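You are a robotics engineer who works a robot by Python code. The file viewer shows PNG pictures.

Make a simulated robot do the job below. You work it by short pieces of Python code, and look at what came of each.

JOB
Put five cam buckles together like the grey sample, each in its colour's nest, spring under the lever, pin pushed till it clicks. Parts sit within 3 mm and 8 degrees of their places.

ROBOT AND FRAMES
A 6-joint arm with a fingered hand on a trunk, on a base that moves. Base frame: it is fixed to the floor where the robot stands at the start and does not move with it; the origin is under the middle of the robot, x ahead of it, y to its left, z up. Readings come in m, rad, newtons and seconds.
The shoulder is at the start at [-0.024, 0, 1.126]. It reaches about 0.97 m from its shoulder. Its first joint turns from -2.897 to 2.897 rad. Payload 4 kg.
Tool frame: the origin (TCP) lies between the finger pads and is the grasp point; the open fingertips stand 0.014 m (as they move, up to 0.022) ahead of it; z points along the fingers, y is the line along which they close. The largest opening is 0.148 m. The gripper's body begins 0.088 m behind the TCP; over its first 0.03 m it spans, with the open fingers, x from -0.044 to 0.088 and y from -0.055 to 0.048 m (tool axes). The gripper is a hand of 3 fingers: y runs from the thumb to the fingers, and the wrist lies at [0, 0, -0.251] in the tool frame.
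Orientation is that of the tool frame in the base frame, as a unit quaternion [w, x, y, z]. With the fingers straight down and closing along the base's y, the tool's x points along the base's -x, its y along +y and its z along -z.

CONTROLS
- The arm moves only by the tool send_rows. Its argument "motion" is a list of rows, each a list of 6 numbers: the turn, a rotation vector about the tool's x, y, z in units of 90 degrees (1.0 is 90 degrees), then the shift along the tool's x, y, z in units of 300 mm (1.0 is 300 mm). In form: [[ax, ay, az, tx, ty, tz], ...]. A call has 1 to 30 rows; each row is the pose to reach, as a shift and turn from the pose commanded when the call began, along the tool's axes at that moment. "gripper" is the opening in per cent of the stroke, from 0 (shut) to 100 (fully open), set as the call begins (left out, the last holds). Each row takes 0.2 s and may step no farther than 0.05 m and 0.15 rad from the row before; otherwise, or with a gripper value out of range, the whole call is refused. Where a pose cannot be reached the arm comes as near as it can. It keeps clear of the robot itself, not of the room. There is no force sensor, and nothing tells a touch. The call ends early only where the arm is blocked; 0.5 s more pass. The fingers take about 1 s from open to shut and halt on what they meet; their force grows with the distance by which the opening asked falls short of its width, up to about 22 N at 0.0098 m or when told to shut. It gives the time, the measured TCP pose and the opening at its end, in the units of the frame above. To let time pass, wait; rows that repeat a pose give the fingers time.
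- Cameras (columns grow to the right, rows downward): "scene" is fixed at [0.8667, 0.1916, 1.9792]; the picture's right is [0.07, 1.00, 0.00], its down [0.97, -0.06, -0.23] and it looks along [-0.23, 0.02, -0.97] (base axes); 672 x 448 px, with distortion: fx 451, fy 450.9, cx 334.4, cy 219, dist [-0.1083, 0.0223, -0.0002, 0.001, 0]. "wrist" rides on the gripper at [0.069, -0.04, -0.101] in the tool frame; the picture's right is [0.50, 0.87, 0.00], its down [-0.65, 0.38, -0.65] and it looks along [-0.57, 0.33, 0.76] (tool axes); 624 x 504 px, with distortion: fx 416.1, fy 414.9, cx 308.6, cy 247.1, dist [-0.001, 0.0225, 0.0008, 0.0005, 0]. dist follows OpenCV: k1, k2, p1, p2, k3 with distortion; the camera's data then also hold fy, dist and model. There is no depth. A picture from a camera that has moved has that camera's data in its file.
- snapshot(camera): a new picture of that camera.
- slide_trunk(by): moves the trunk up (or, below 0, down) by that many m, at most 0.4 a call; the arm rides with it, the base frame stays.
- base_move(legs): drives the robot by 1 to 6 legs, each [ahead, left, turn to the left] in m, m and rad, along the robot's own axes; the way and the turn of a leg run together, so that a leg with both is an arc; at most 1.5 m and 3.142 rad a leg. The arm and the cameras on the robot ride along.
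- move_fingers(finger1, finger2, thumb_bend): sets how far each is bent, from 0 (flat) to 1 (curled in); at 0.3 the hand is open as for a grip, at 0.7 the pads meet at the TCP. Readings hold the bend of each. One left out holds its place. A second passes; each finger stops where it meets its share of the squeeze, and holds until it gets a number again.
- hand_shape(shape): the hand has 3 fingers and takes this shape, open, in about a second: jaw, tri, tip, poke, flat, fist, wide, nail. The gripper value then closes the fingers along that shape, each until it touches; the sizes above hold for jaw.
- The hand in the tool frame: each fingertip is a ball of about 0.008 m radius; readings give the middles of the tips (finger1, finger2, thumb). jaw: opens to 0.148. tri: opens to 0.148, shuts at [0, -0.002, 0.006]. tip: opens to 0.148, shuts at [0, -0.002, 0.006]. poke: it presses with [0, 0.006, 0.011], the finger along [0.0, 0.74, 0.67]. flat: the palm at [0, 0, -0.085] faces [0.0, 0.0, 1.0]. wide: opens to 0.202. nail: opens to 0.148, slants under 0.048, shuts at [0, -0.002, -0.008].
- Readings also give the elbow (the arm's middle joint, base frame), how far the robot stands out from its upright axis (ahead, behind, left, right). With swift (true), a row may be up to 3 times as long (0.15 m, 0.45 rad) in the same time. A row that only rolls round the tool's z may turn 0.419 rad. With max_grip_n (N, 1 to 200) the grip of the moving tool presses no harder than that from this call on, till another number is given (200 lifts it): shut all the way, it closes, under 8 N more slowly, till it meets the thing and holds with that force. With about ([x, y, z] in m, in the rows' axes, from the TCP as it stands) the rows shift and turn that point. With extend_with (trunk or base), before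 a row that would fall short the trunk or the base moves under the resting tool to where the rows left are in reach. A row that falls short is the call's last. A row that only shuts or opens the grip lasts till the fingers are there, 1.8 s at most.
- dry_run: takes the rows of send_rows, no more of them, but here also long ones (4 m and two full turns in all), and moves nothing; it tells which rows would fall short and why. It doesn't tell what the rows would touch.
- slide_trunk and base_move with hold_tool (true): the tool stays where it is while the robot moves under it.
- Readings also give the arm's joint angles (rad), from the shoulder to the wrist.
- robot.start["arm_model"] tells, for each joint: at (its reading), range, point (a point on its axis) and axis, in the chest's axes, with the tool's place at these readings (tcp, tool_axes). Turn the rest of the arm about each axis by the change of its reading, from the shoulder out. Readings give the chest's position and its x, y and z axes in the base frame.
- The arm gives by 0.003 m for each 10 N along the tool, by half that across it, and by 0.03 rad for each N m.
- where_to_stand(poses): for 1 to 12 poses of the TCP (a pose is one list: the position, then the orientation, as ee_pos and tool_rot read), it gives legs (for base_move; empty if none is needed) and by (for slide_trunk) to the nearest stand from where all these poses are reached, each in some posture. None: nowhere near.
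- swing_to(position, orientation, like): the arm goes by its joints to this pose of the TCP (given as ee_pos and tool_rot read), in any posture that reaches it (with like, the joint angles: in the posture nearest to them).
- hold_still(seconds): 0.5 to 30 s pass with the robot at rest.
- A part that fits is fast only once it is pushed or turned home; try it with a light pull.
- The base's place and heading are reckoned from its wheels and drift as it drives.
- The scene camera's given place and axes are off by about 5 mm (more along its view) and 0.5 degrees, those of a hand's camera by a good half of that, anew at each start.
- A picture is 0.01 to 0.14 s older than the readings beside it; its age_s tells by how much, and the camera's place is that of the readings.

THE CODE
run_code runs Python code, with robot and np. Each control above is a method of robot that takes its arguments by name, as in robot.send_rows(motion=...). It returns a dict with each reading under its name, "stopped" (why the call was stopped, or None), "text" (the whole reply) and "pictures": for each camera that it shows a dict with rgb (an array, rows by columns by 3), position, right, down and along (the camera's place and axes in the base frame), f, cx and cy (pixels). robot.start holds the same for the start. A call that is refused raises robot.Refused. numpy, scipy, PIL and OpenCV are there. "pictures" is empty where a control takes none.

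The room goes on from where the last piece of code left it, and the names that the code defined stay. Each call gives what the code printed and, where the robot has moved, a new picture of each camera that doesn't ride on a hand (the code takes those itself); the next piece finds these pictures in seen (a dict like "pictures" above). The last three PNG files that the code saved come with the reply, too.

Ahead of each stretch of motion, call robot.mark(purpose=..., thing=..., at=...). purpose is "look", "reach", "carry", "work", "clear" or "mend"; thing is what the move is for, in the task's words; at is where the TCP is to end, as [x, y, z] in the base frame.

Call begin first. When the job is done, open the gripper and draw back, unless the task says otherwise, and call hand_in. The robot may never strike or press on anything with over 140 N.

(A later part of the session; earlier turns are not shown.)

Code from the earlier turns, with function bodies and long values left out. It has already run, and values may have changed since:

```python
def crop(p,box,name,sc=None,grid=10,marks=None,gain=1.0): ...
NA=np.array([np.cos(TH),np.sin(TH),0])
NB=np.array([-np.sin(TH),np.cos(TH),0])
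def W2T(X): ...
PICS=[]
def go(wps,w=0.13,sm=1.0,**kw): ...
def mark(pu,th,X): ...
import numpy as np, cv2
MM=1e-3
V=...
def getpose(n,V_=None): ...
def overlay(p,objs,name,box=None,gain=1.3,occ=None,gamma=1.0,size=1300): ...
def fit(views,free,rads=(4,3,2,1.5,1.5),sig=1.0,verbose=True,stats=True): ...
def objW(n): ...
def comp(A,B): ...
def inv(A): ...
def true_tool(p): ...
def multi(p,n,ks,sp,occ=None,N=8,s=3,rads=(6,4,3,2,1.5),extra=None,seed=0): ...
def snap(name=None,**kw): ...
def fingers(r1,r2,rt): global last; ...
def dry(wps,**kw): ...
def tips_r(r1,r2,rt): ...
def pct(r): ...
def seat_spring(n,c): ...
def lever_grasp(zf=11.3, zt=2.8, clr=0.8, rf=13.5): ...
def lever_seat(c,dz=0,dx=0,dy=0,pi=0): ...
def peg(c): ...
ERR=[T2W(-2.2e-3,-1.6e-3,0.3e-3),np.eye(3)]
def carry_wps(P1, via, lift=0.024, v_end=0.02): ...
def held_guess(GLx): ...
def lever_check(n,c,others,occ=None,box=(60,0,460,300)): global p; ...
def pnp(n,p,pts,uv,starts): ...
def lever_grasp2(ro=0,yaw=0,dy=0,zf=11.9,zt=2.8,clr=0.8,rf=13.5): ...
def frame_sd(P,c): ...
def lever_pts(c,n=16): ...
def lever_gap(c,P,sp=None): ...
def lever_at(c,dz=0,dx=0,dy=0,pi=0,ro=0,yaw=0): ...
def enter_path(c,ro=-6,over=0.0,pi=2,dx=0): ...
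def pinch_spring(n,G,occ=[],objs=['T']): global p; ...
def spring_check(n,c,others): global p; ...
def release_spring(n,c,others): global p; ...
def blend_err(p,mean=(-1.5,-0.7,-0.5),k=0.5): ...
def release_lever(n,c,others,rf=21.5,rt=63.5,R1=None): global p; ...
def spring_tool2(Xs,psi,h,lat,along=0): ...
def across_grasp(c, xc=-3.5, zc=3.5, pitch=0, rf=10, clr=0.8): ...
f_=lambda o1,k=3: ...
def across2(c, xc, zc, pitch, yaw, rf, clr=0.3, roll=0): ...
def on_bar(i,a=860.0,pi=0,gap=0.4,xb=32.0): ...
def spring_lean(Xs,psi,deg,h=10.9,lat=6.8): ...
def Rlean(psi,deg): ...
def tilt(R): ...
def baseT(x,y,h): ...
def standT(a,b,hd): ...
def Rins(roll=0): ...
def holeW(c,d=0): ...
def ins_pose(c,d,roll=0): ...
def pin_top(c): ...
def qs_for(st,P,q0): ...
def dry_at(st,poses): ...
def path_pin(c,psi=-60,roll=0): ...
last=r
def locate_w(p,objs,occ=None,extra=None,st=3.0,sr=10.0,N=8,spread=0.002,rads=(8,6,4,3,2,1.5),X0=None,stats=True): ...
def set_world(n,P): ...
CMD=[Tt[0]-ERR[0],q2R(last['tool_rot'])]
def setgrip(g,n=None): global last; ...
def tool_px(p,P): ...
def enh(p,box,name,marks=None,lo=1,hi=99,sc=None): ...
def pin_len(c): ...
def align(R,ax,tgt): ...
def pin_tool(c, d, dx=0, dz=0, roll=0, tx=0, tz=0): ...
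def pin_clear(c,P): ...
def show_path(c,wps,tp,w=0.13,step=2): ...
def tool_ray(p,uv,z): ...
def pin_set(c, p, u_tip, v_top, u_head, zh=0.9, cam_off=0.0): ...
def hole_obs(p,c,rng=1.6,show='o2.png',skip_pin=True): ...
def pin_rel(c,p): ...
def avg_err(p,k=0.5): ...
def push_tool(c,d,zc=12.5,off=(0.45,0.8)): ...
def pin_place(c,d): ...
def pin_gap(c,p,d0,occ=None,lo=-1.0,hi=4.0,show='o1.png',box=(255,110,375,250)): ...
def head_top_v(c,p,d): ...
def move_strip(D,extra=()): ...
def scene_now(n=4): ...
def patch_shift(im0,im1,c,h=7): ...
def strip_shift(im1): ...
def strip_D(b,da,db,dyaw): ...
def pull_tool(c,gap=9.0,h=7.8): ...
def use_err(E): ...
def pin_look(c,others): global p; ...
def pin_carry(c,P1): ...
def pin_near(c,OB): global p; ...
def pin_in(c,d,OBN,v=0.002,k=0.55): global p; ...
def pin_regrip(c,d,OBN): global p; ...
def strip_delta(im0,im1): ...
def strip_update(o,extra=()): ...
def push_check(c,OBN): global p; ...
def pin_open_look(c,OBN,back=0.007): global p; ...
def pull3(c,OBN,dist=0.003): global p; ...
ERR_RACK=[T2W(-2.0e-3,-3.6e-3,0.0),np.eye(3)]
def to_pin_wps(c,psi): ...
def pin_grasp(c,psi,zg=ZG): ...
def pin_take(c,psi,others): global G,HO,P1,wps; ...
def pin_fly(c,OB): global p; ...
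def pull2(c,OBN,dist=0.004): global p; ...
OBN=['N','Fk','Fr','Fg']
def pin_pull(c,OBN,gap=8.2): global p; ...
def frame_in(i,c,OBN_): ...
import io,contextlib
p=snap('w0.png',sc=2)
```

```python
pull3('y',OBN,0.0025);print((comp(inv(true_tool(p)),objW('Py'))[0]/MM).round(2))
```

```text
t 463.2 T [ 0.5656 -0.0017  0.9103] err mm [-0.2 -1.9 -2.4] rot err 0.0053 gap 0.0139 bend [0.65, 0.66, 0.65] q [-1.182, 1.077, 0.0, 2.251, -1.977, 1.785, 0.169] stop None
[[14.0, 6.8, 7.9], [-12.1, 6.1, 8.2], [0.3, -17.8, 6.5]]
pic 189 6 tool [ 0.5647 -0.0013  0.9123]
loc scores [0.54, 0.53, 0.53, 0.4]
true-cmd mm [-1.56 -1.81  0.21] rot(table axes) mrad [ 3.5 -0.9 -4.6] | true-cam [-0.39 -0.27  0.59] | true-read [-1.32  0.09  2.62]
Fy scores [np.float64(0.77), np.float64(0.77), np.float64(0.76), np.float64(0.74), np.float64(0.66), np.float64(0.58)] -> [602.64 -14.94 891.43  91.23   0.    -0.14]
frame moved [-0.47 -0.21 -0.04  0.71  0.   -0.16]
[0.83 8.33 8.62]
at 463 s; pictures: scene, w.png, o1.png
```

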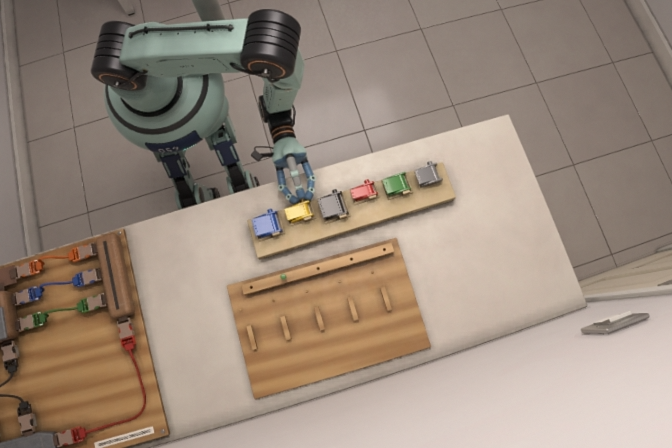

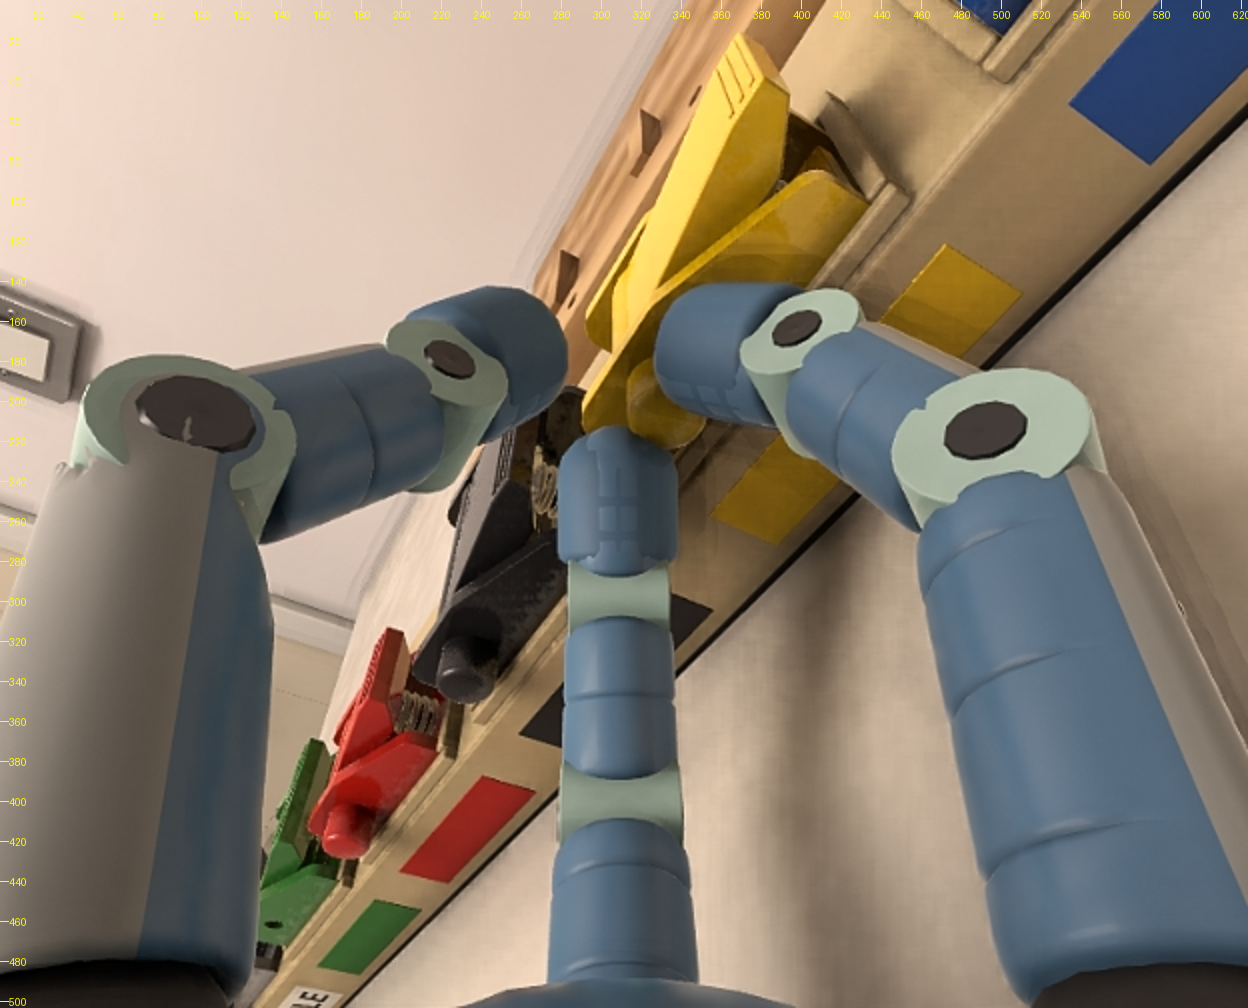

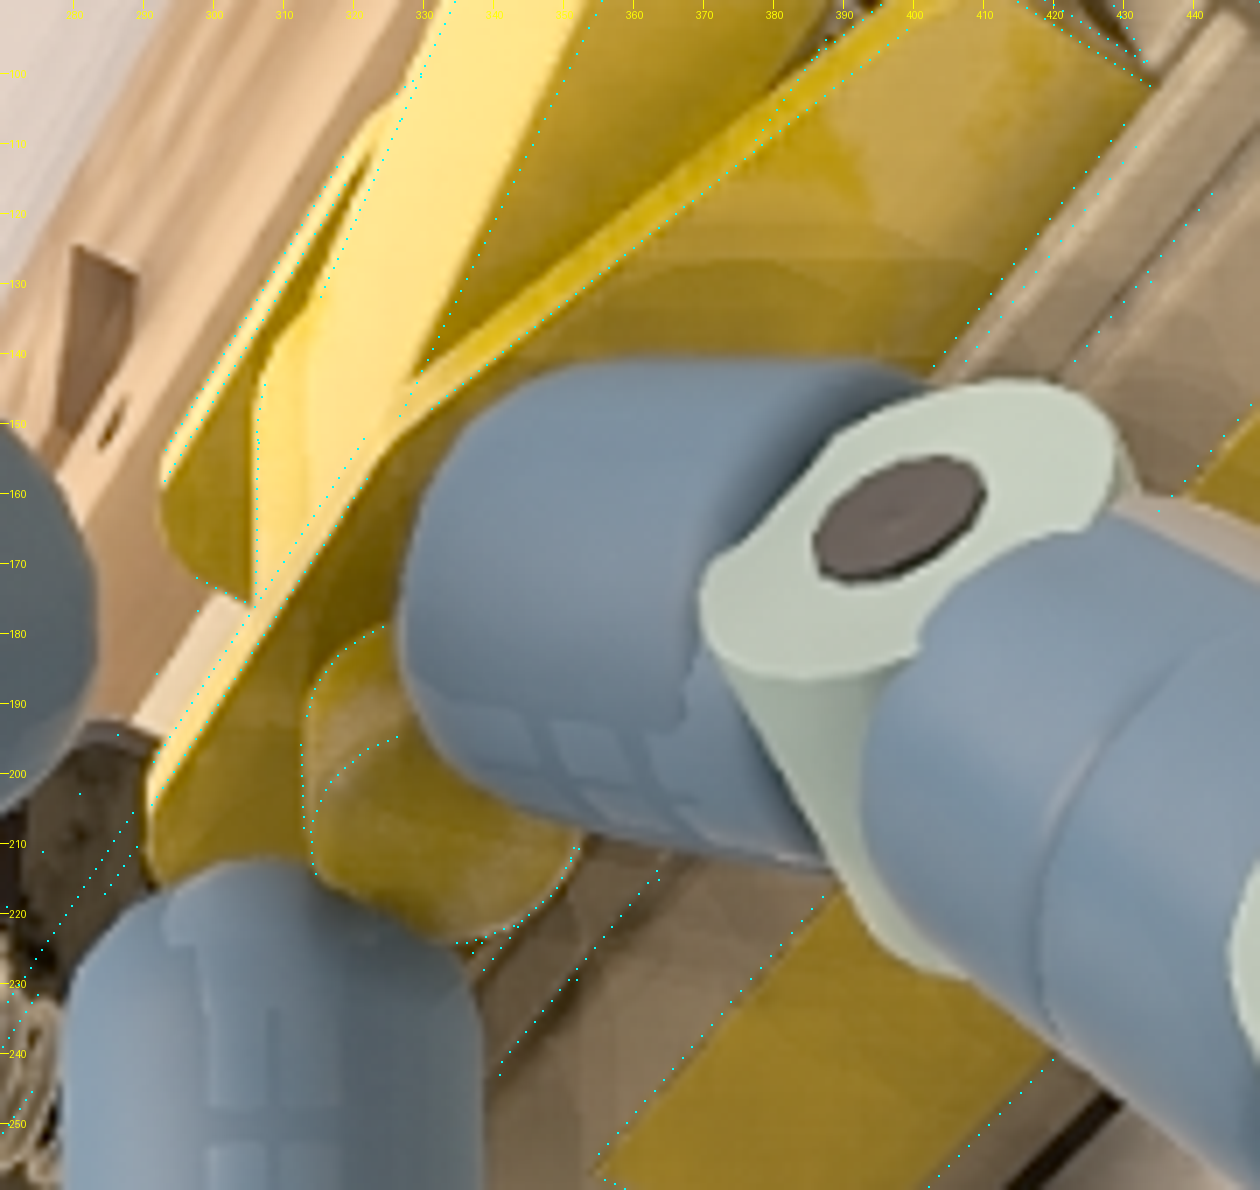

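```python
V['Fy.z']=891.52;V['Fy.r']=0.0;pin_place('y',0)
mark('clear','yellow pin',CMD[0])
setgrip(pct(20),30)
use_err(ERR_RACK);ERR[0]=ERR[0]+NB*(-4.2e-3-ERR[0]@NB)
c='g';G,wps=to_pin_wps(c,40)
show_path(None,wps,tips_r(20,20,20));dry(wps)
print([ (W2T(w[0])/MM).round(1).tolist() for w in wps])
```

```text
t 464.2 T [ 0.5654 -0.0017  0.9104] err mm [-0.4 -1.9 -2.3] rot err 0.0053 gap 0.0233 bend [0.63, 0.63, 0.64] q [-1.182, 1.077, 0.0, 2.251, -1.977, 1.785, 0.169] stop None
[[18.2, 9.7, 6.4], [-18.1, 9.7, 6.6], [0.7, -19.9, 5.8]]
[0.564 0.    0.915] [-1.19  1.06  0.    2.26 -1.97  1.78  0.16] 0.0 (2.6, 'Py', 'f1') 
[ 0.557 -0.001  0.935] [-1.23  0.96  0.    2.31 -1.92  1.69  0.15] 0.0 (12.3, 'Py', 'f1') 
[ 0.573 -0.008  0.957] [-1.2   0.73  0.    2.34 -1.87  1.42  0.05] 0.0 (19.4, 'Ly', 'f1') 
[ 0.599 -0.019  0.962] [-1.1   0.56  0.    2.31 -1.81  1.14 -0.08] 0.0 (17.5, 'Ly', 'f1') 
[ 0.625 -0.031  0.967] [-0.97  0.44  0.    2.23 -1.64  0.87 -0.3 ] 0.0 (22.9, 'Ly', 'f1') 
[ 0.653 -0.044  0.97 ] [-0.83  0.38  0.    2.1  -1.29  0.67 -0.68] 0.0 (30.1, 'Ly', 'f1') 
[ 0.685 -0.062  0.966] [-0.67  0.4   0.    1.93 -0.77  0.6  -1.21] 0.0 (38.6, 'Fb', 'f1') 
[ 0.717 -0.08   0.962] [-0.51  0.48  0.    1.71 -0.29  0.74 -1.67] 0.0 (27.2, 'Pg', 'th') 
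[ 0.743 -0.093  0.954] [-0.42  0.59  0.    1.52 -0.08  0.91 -1.86] 0.0 (17.7, 'Pg', 'th') 
[ 0.749 -0.094  0.946] [-0.41  0.61  0.    1.49 -0.06  0.92 -1.87] 0.0 (12.2, 'Pg', 'f1') 
19 every row is in reach
[[553.9, 0.2, 924.7], [561.9, -2.6, 955.0], [650.0, -42.0, 971.0], [741.3, -93.6, 958.3], [749.3, -93.6, 946.3]]
at 464 s; pictures: scene
```

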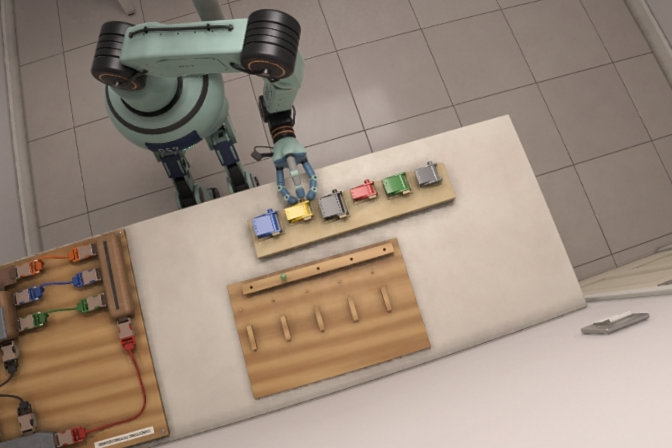

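```python
mark('reach','green pin',G[0])
go(wps)
pin_look('g',[])
```

```text
t 468.3 T [ 0.7485 -0.0955  0.9454] err mm [-0.7 -2.  -0.9] rot err 0.0045 gap 0.0233 bend [0.64, 0.63, 0.64] q [-0.405, 0.618, 0.0, 1.492, -0.065, 0.913, -1.871] stop None
pic 190 6 tool [ 0.7476 -0.0962  0.9464]
loc scores [0.72, 0.72, 0.72, 0.72]
true-cmd mm [-1.63 -4.15  0.21] rot(table axes) mrad [-2.4  4.4 -0.9] | true-cam [-0.02 -1.5   0.12] | true-read [-0.89 -2.19  1.14]
head top in tool [ 0.51  0.67 21.71]
at 468 s; pictures: scene, w.png, o1.png
```

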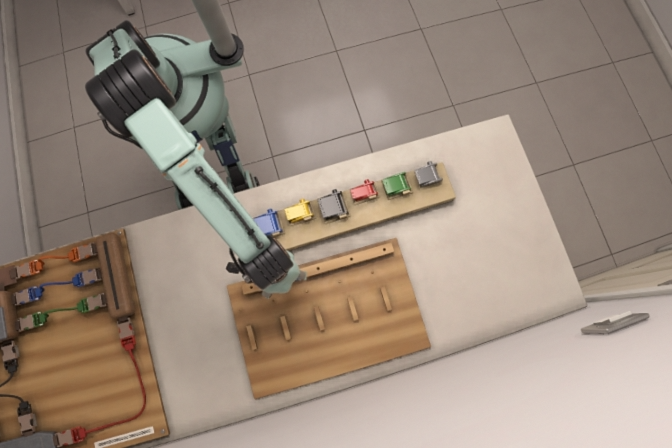

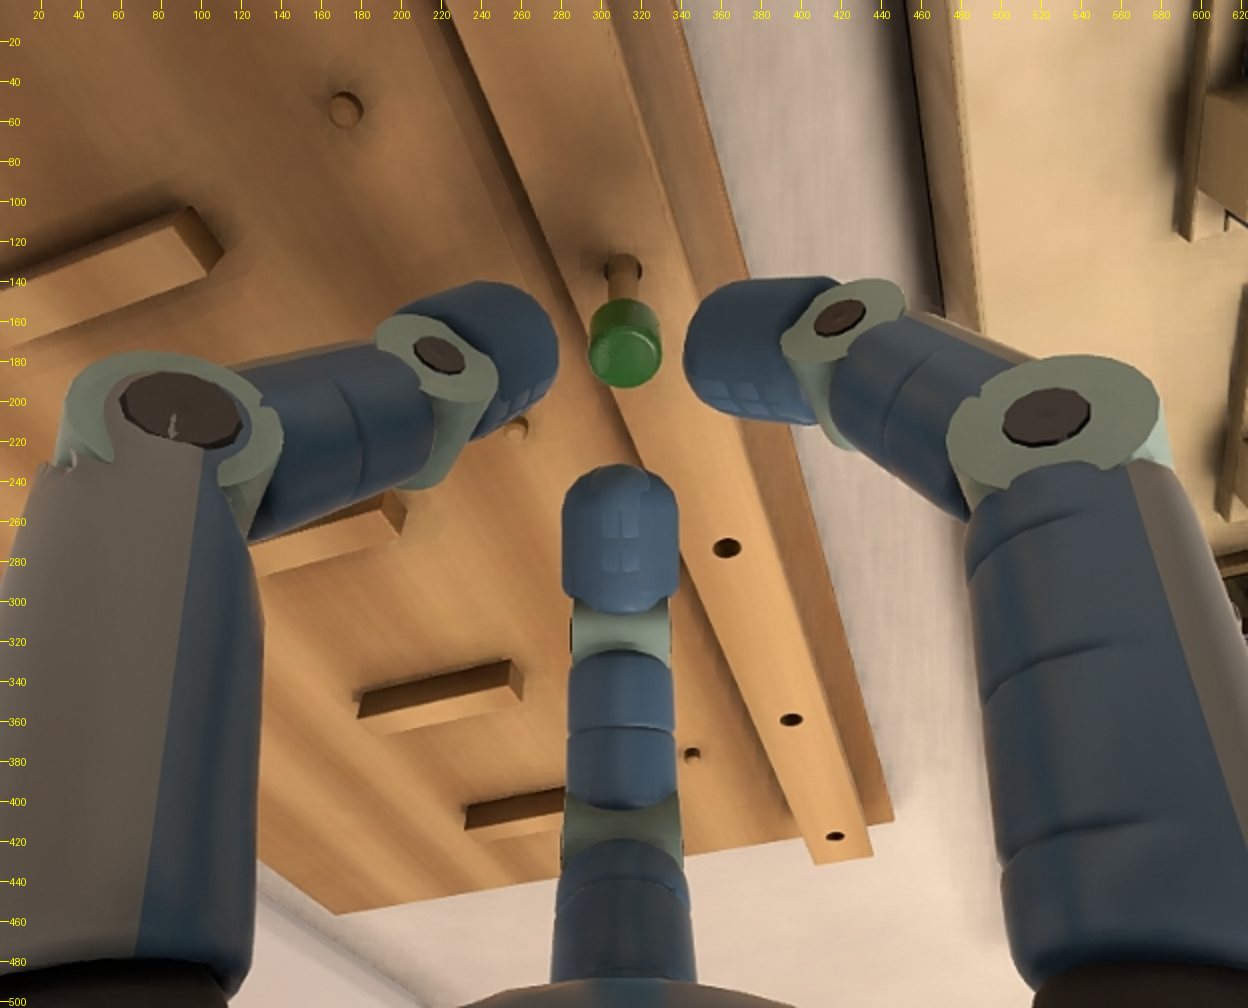

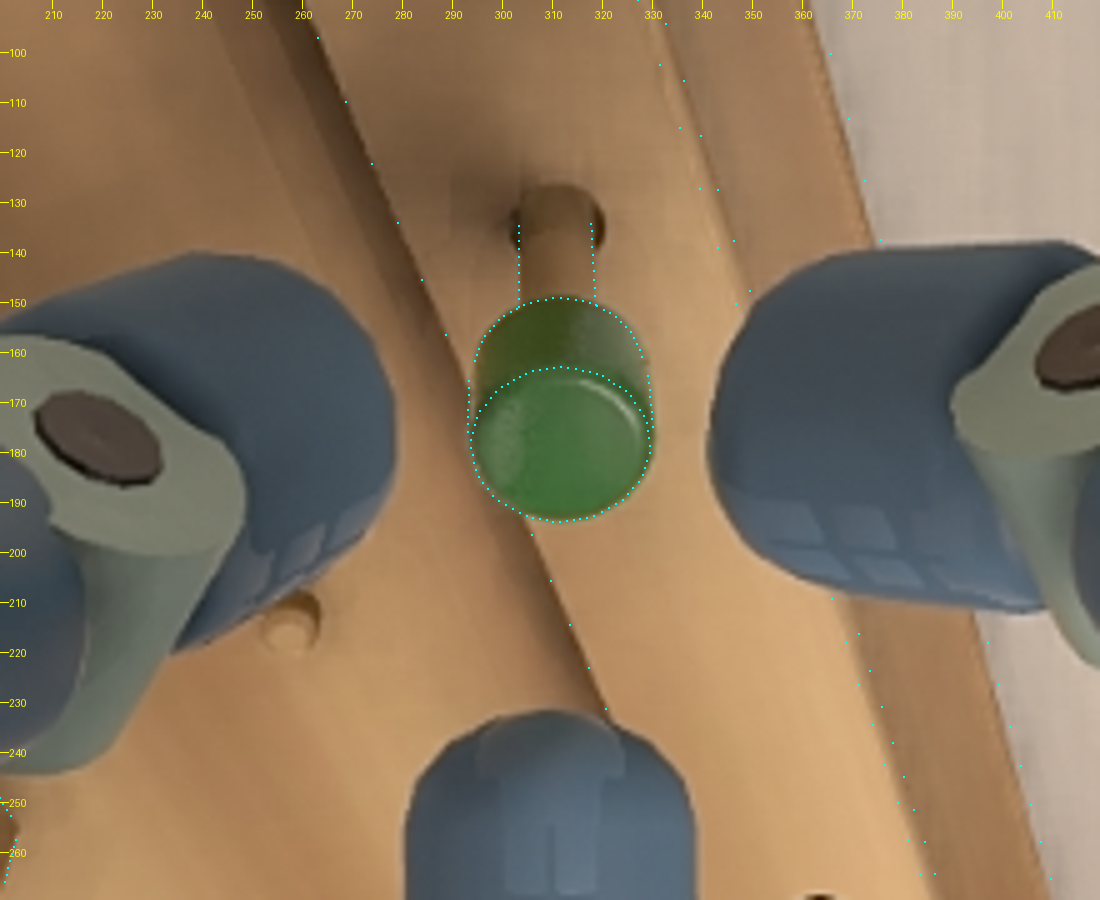

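```python
ok=pin_take('g',40,[]);print(ok)
```

```text
t 469.4 T [ 0.7477 -0.0946  0.9251] err mm [-1.3 -1.  -1.1] rot err 0.0055 gap 0.0233 bend [0.64, 0.63, 0.64] q [-0.405, 0.646, 0.0, 1.506, -0.066, 0.869, -1.868] stop None
pic 191 6 tool [ 0.747  -0.0948  0.9261]
loc scores [0.72, 0.72, 0.72, 0.57]
true-cmd mm [-2.13 -3.8   0.06] rot(table axes) mrad [-4.3  6.7 -1.1] | true-cam [-0.09 -2.57  0.19] | true-read [-0.84 -2.8   1.16]
head top in tool [ 0.23 -0.03  1.42]
t 470.5 T [ 0.7476 -0.0947  0.9251] err mm [-1.4 -1.1 -1.1] rot err 0.0055 gap 0.0084 bend [0.69, 0.68, 0.68] q [-0.405, 0.646, 0.0, 1.506, -0.066, 0.871, -1.868] stop None
[[9.5, 5.1, 6.4], [-11.4, 5.5, 4.7], [0.4, -10.6, 5.6]]
pic 192 6 tool [ 0.7468 -0.0949  0.926 ]
zh 0.919195748365798
[ 0.749 -0.094  0.928] [-0.41  0.64  0.    1.51 -0.07  0.87 -1.87] 0.0 (20.7, 'T', 'f1') (-12.9, 'T')
[ 0.749 -0.094  0.94 ] [-0.41  0.62  0.    1.5  -0.07  0.9  -1.87] 0.0 (32.4, 'T', 'f1') (-11.6, 'T')
[ 0.747 -0.093  0.955] [-0.41  0.59  0.    1.5  -0.07  0.92 -1.86] 0.0 (47.8, 'T', 'f1') (3.9, 'T')
[ 0.719 -0.072  0.975] [-0.53  0.47  0.    1.69 -0.28  0.77 -1.67] 0.0 (70.0, 'T', 'f2') (25.2, 'T')
[ 0.686 -0.022  0.98 ] [-0.73  0.43  0.    1.84 -0.72  0.68 -1.22] 0.0 (57.1, 'Lk', 'f1k') (41.9, 'N')
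[0.654 0.035 0.98 ] [-0.95  0.48  0.    1.9  -1.13  0.78 -0.78] 0.0 (41.5, 'Lk', 'f1') (39.5, 'N')
[0.621 0.092 0.978] [-1.14  0.59  0.    1.88 -1.37  0.97 -0.53] 0.0 (34.1, 'Lr', 'f1k') (30.1, 'N')
[0.58  0.148 0.967] [-1.3   0.76  0.    1.81 -1.51  1.2  -0.41] 0.0 (30.9, 'Lr', 'f1') (28.0, 'Lr')
[0.537 0.204 0.954] [-1.42  0.96  0.    1.68 -1.6   1.42 -0.4 ] 0.0 (41.5, 'Pr', 'f1') (17.7, 'Lg')
[0.513 0.241 0.925] [-1.47  1.16  0.    1.53 -1.71  1.58 -0.42] 0.0 (33.0, 'table', 'f1k') (10.1, 'Fg')
[0.512 0.251 0.906] [-1.46  1.25  0.    1.46 -1.78  1.62 -0.44] 0.0 (13.1, 'table', 'f1k') (8.2, 'Fg')
[0.514 0.251 0.904] [-1.46  1.25  0.    1.46 -1.78  1.62 -0.44] 0.0 (11.0, 'table', 'f1k') (6.7, 'Fg')
22 every row is in reach
True
at 471 s; pictures: scene, o1.png, w0.png, o2.png
```

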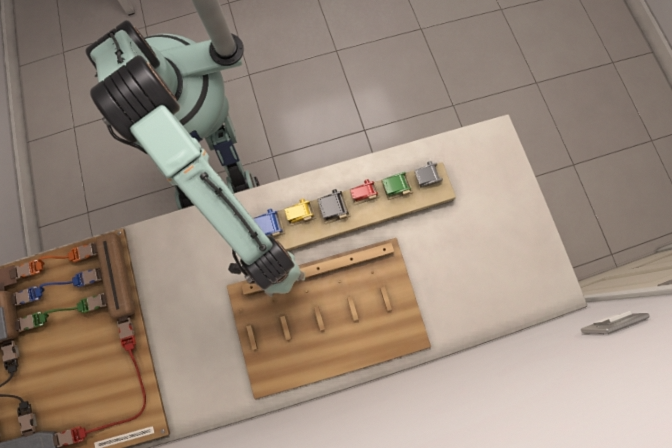

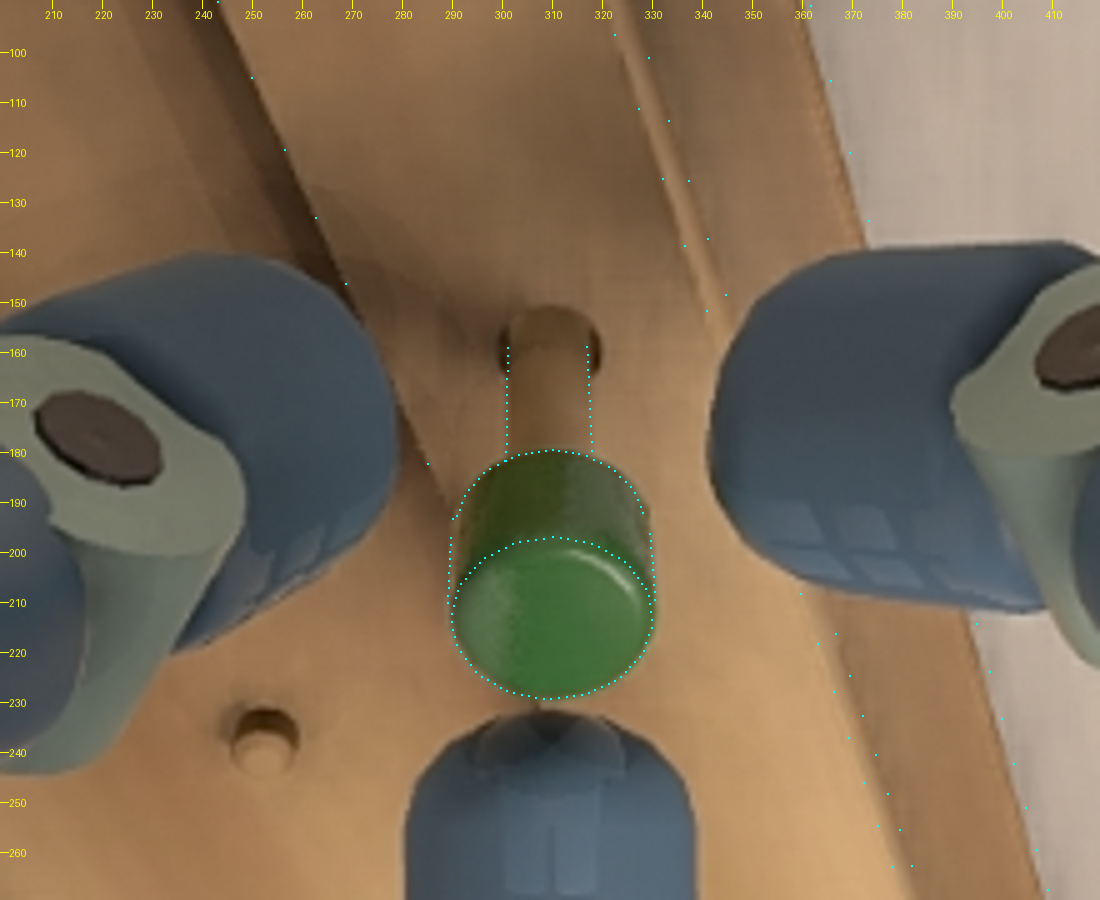

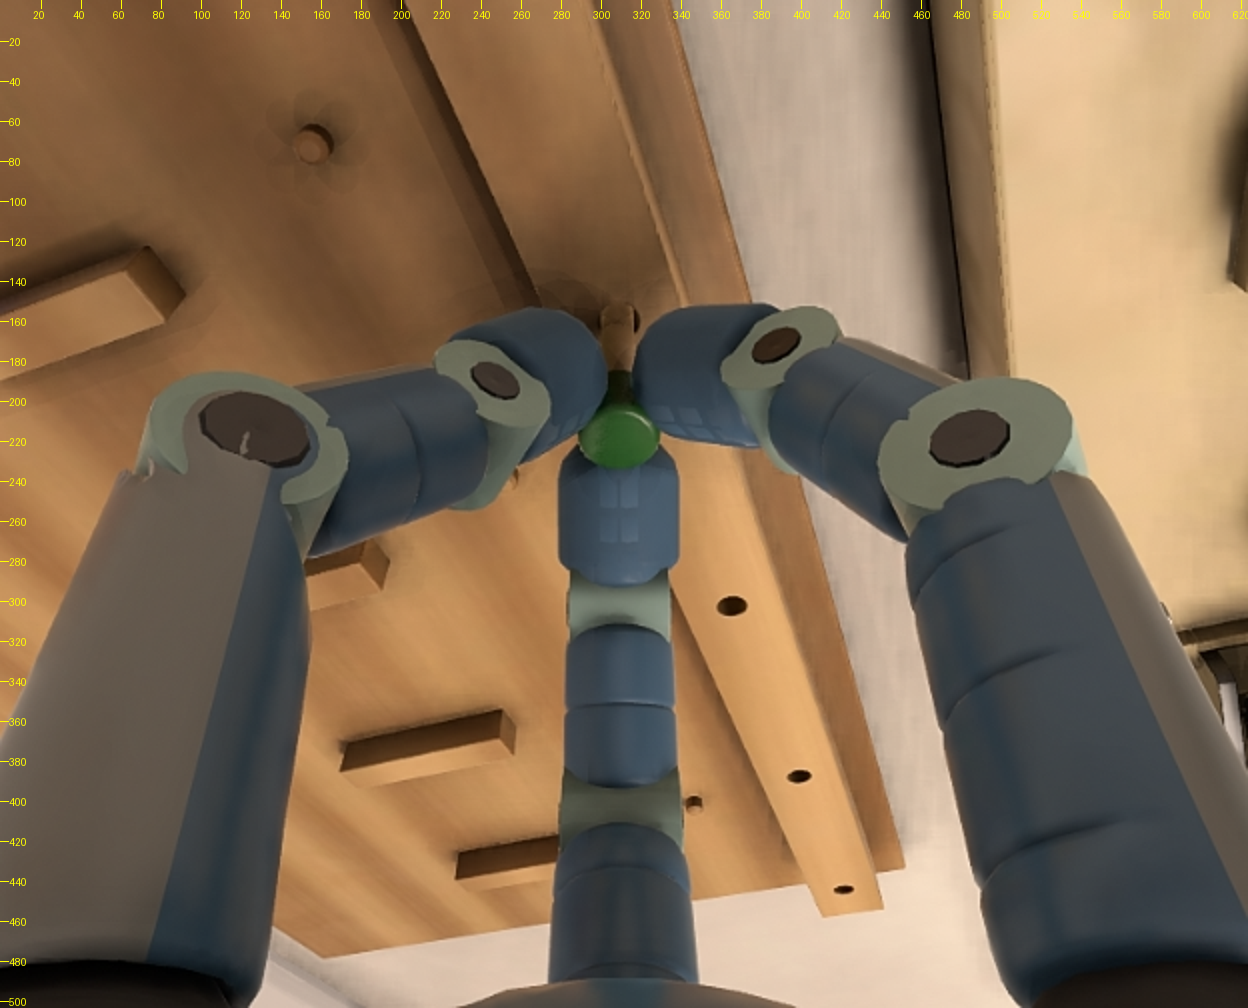

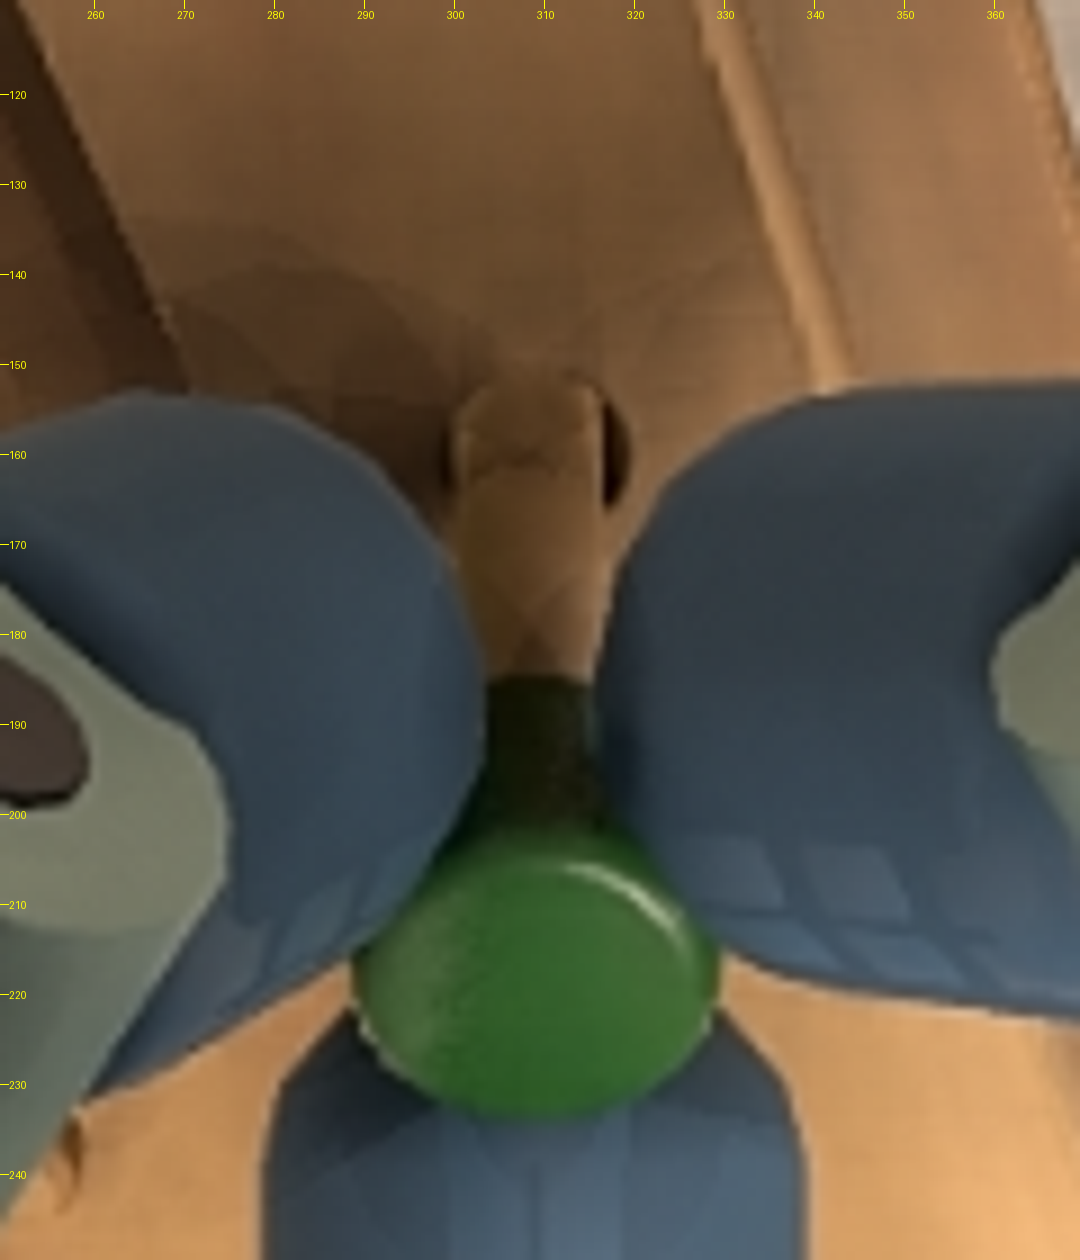

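```python
OB=['N','Fg','Lg','Fs','Ls'];OBN=['N','Fs','Ls']
pin_fly('g',OB)
```

```text
t 475.3 T [0.5116 0.2508 0.9033] err mm [-2.2 -0.5 -1.2] rot err 0.009 gap 0.0086 bend [0.69, 0.68, 0.68] q [-1.463, 1.25, 0.0, 1.461, -1.777, 1.62, -0.428] stop None
[[8.6, 5.9, 6.5], [-11.4, 5.5, 4.7], [0.0, -11.5, 5.2]]
pic 193 6 tool [0.5129 0.2506 0.9045]
193:N n311 in0.60 r0.55; 193:Fg n182 in0.74 r0.35; 193:Lg n74 in0.53 r0.54; 193:Fs n48 in1.00 r0.20; 193:Ls n40 in0.70 r0.48;
Fg a=603.60(0.19) b=237.10(0.10) y=90.72(0.19)
d193 0=-1.54(0.22) 1=-0.29(0.16) 2=1.13(0.16) 3=1.30(1.82) 4=2.81(1.99) 5=-1.19(1.02)
loc scores [0.61, 0.61, 0.6, 0.55, 0.46, 0.42]
true-cmd mm [-2.43 -0.65  1.13] rot(table axes) mrad [ 4.1  3.4 -3.2] | true-cam [-1.56  0.08  1.13] | true-read [-0.23 -0.16  2.3 ]
at 475 s; pictures: scene, w.png, o1.png, o2.png
```

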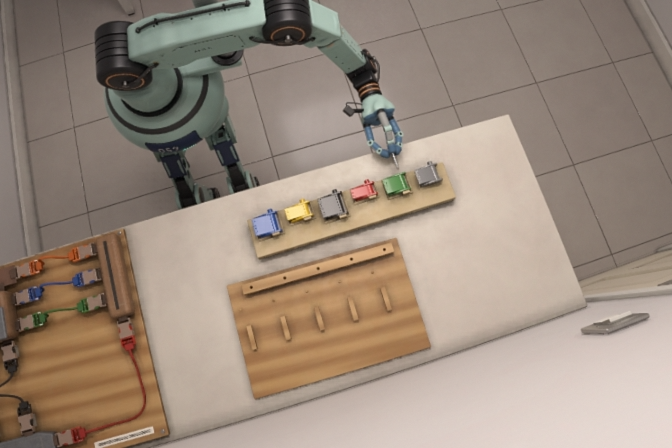

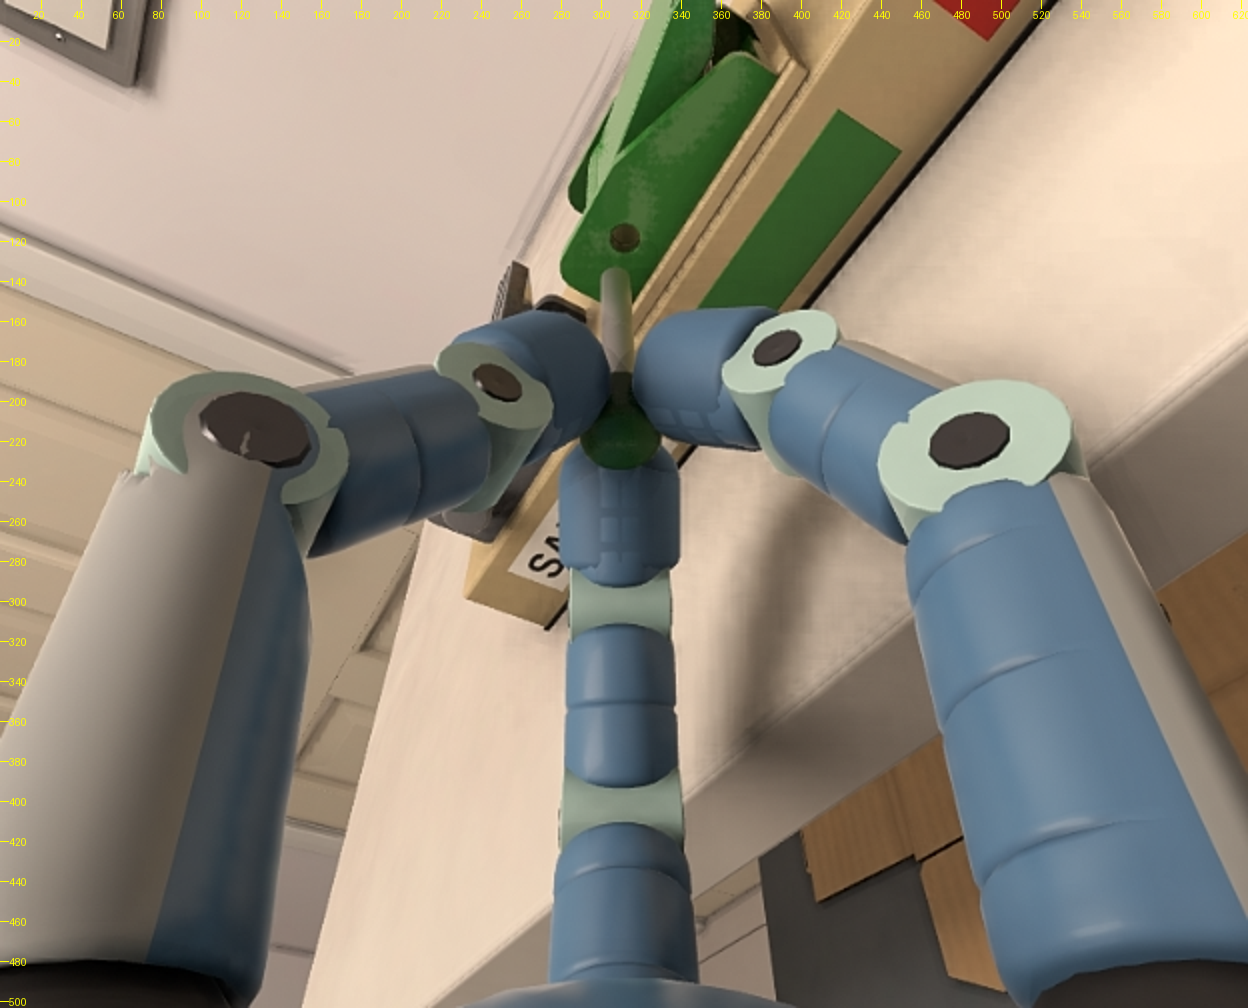

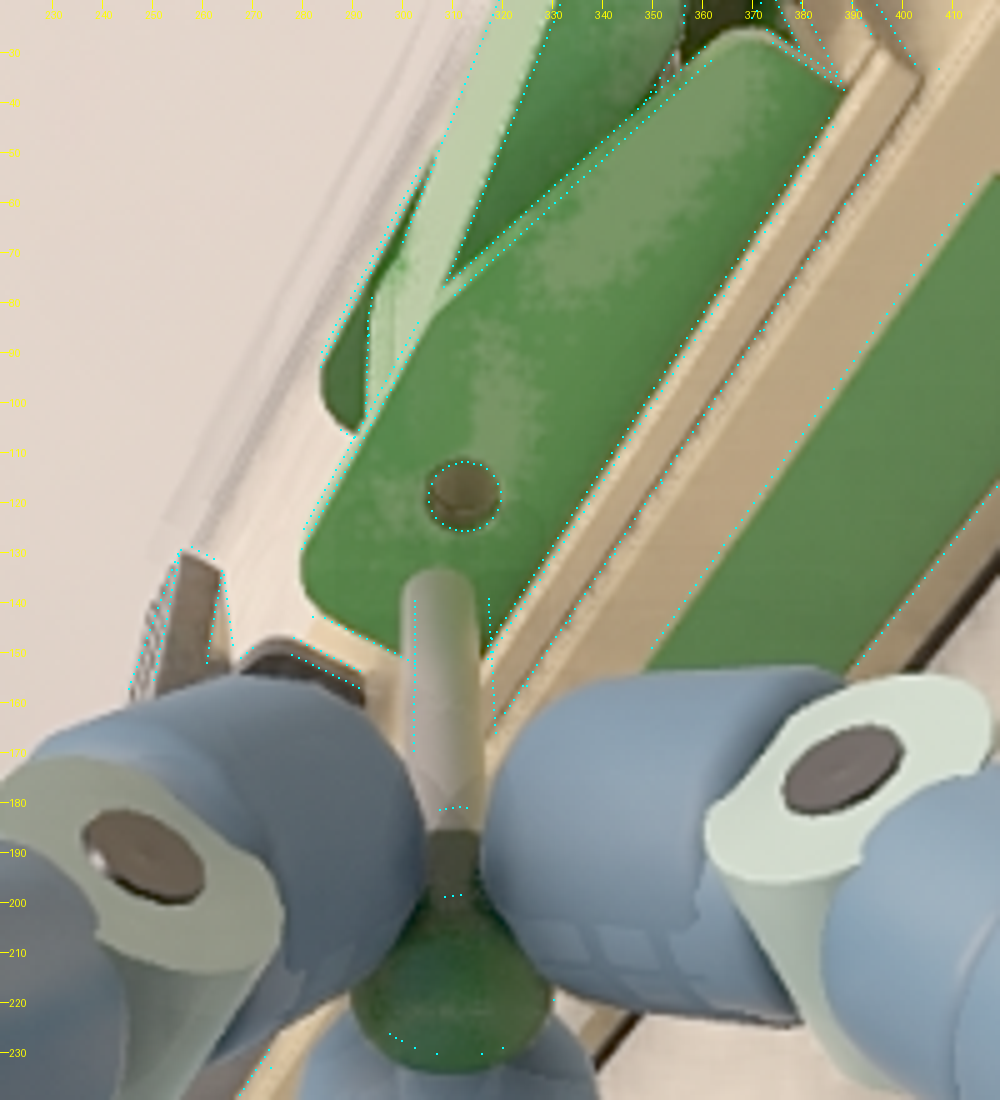

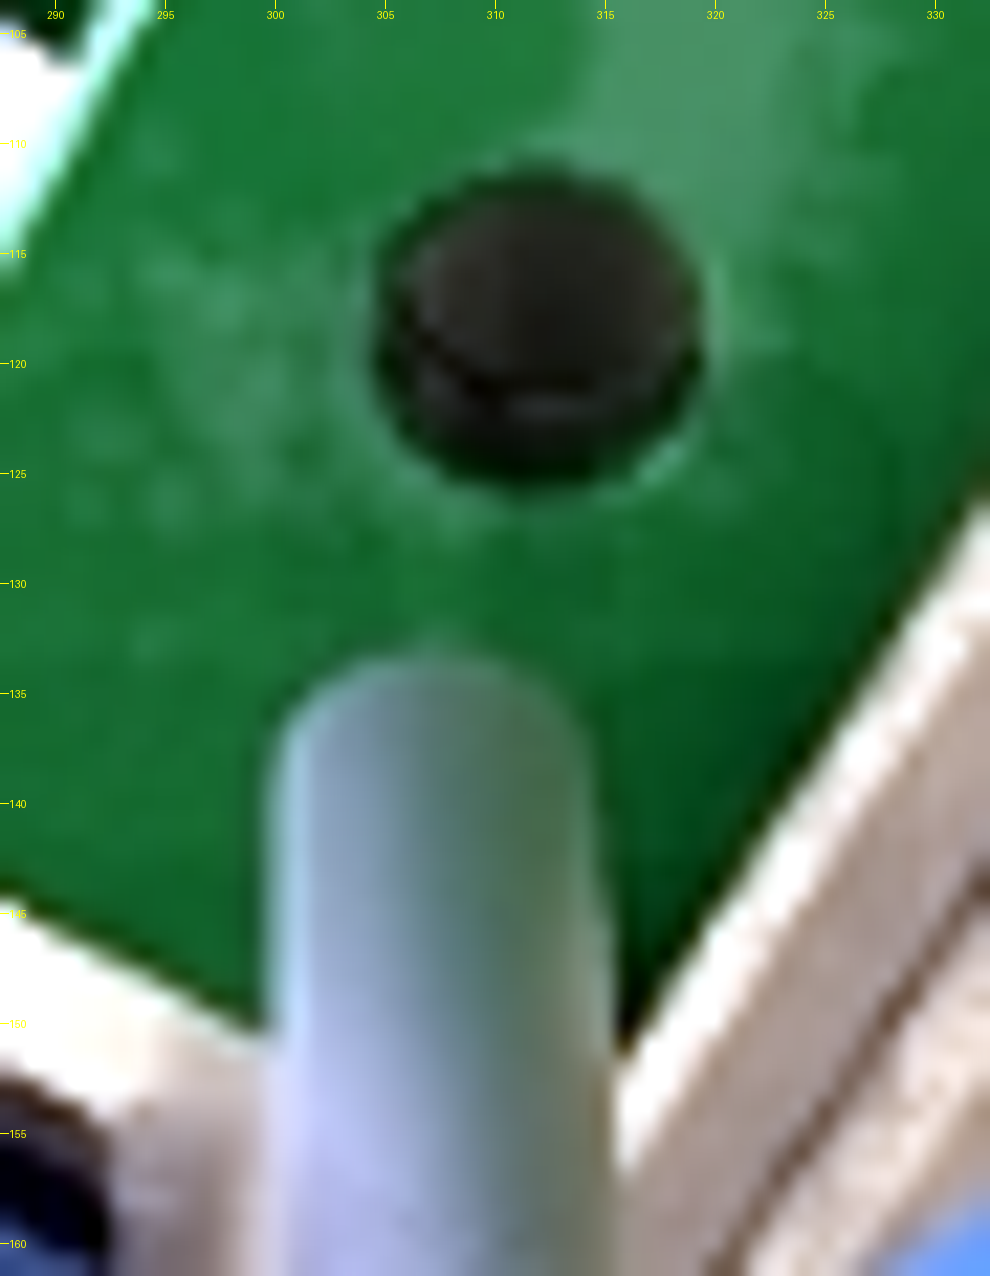

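```python
pin_set('g',p,307.2,132.9,309.7,0.6,-1.2)
print(hole_obs(p,'g'))
pin_rel('g',p)
overlay(p,['Pg','Fg','Lg'],'o1.png',box=(265,95,365,245),gamma=0.7,gain=1.1)
```

```text
head [-1.04  0.6   0.6 ] rim [-1.2  -0.07 53.46] tilt deg [-0.17 -0.72]
hole: score,dx,dz,r [7.08 0.1  0.4  3.25] seen 48
(np.float64(0.10000000000000142), np.float64(0.4000000000000017))
tip dx,gap,dz [ 2.78 12.44  1.2 ] head underside [ 2.73 58.11  0.66] slopes deg [0.06 0.68]
at 475 s; pictures: o2.png, o1.png
```

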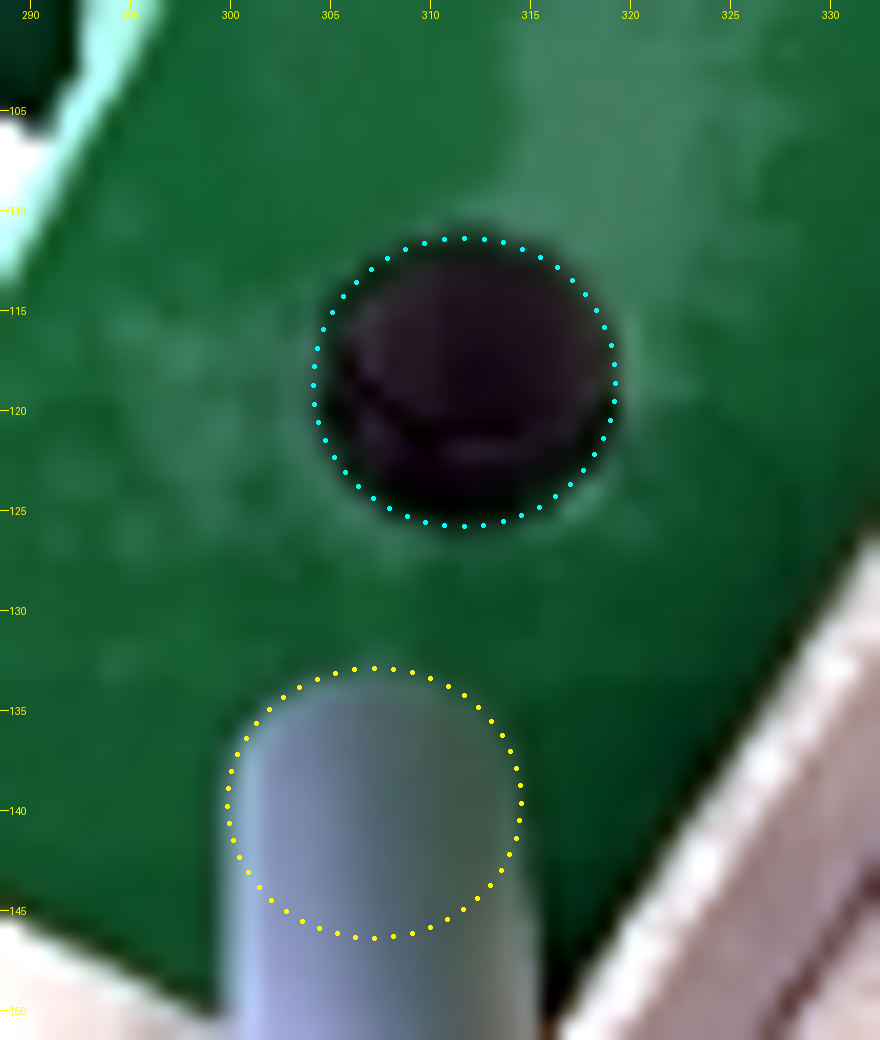

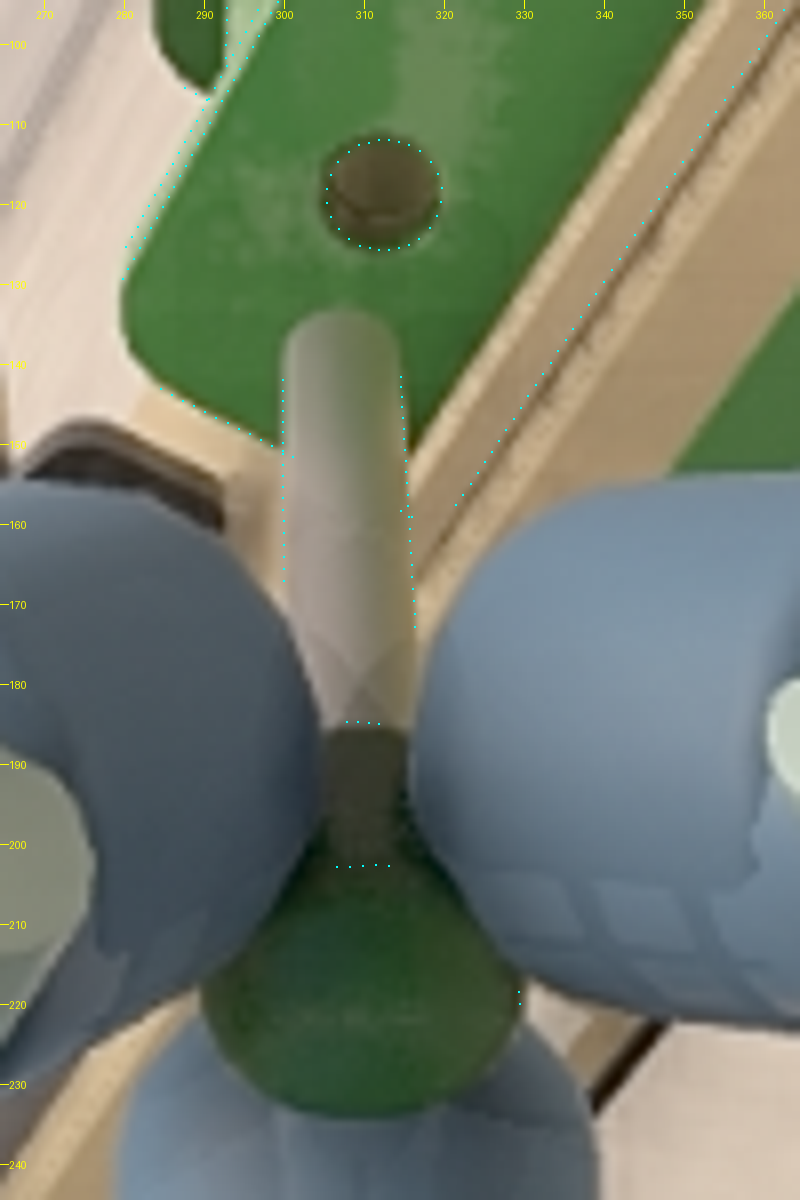

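```python
HO=np.array([0.05,0.28]);avg_err(p,0.8);pin_near('g',OB)
```

```text
t 476.3 T [0.5229 0.2475 0.9032] err mm [-1.2 -1.5 -1.2] rot err 0.0058 gap 0.0086 bend [0.69, 0.68, 0.68] q [-1.442, 1.237, 0.0, 1.475, -1.792, 1.6, -0.429] stop None
pic 194 6 tool [0.522  0.2466 0.905 ]
loc scores [0.58, 0.58, 0.58, 0.39]
true-cmd mm [-1.64 -1.41  0.85] rot(table axes) mrad [ 3.2  2.9 -0.5] | true-cam [0.43 0.98 0.23] | true-read [-0.43  0.13  2.  ]
hole: score,dx,dz,r [ 5.23 -0.2   0.7   3.1 ] seen 21
tip dx,gap,dz [-0.28  1.35  0.15] head underside [-0.42 47.03  0.13] slopes deg [0.17 0.03]
at 476 s; pictures: scene, w.png, o2.png
```

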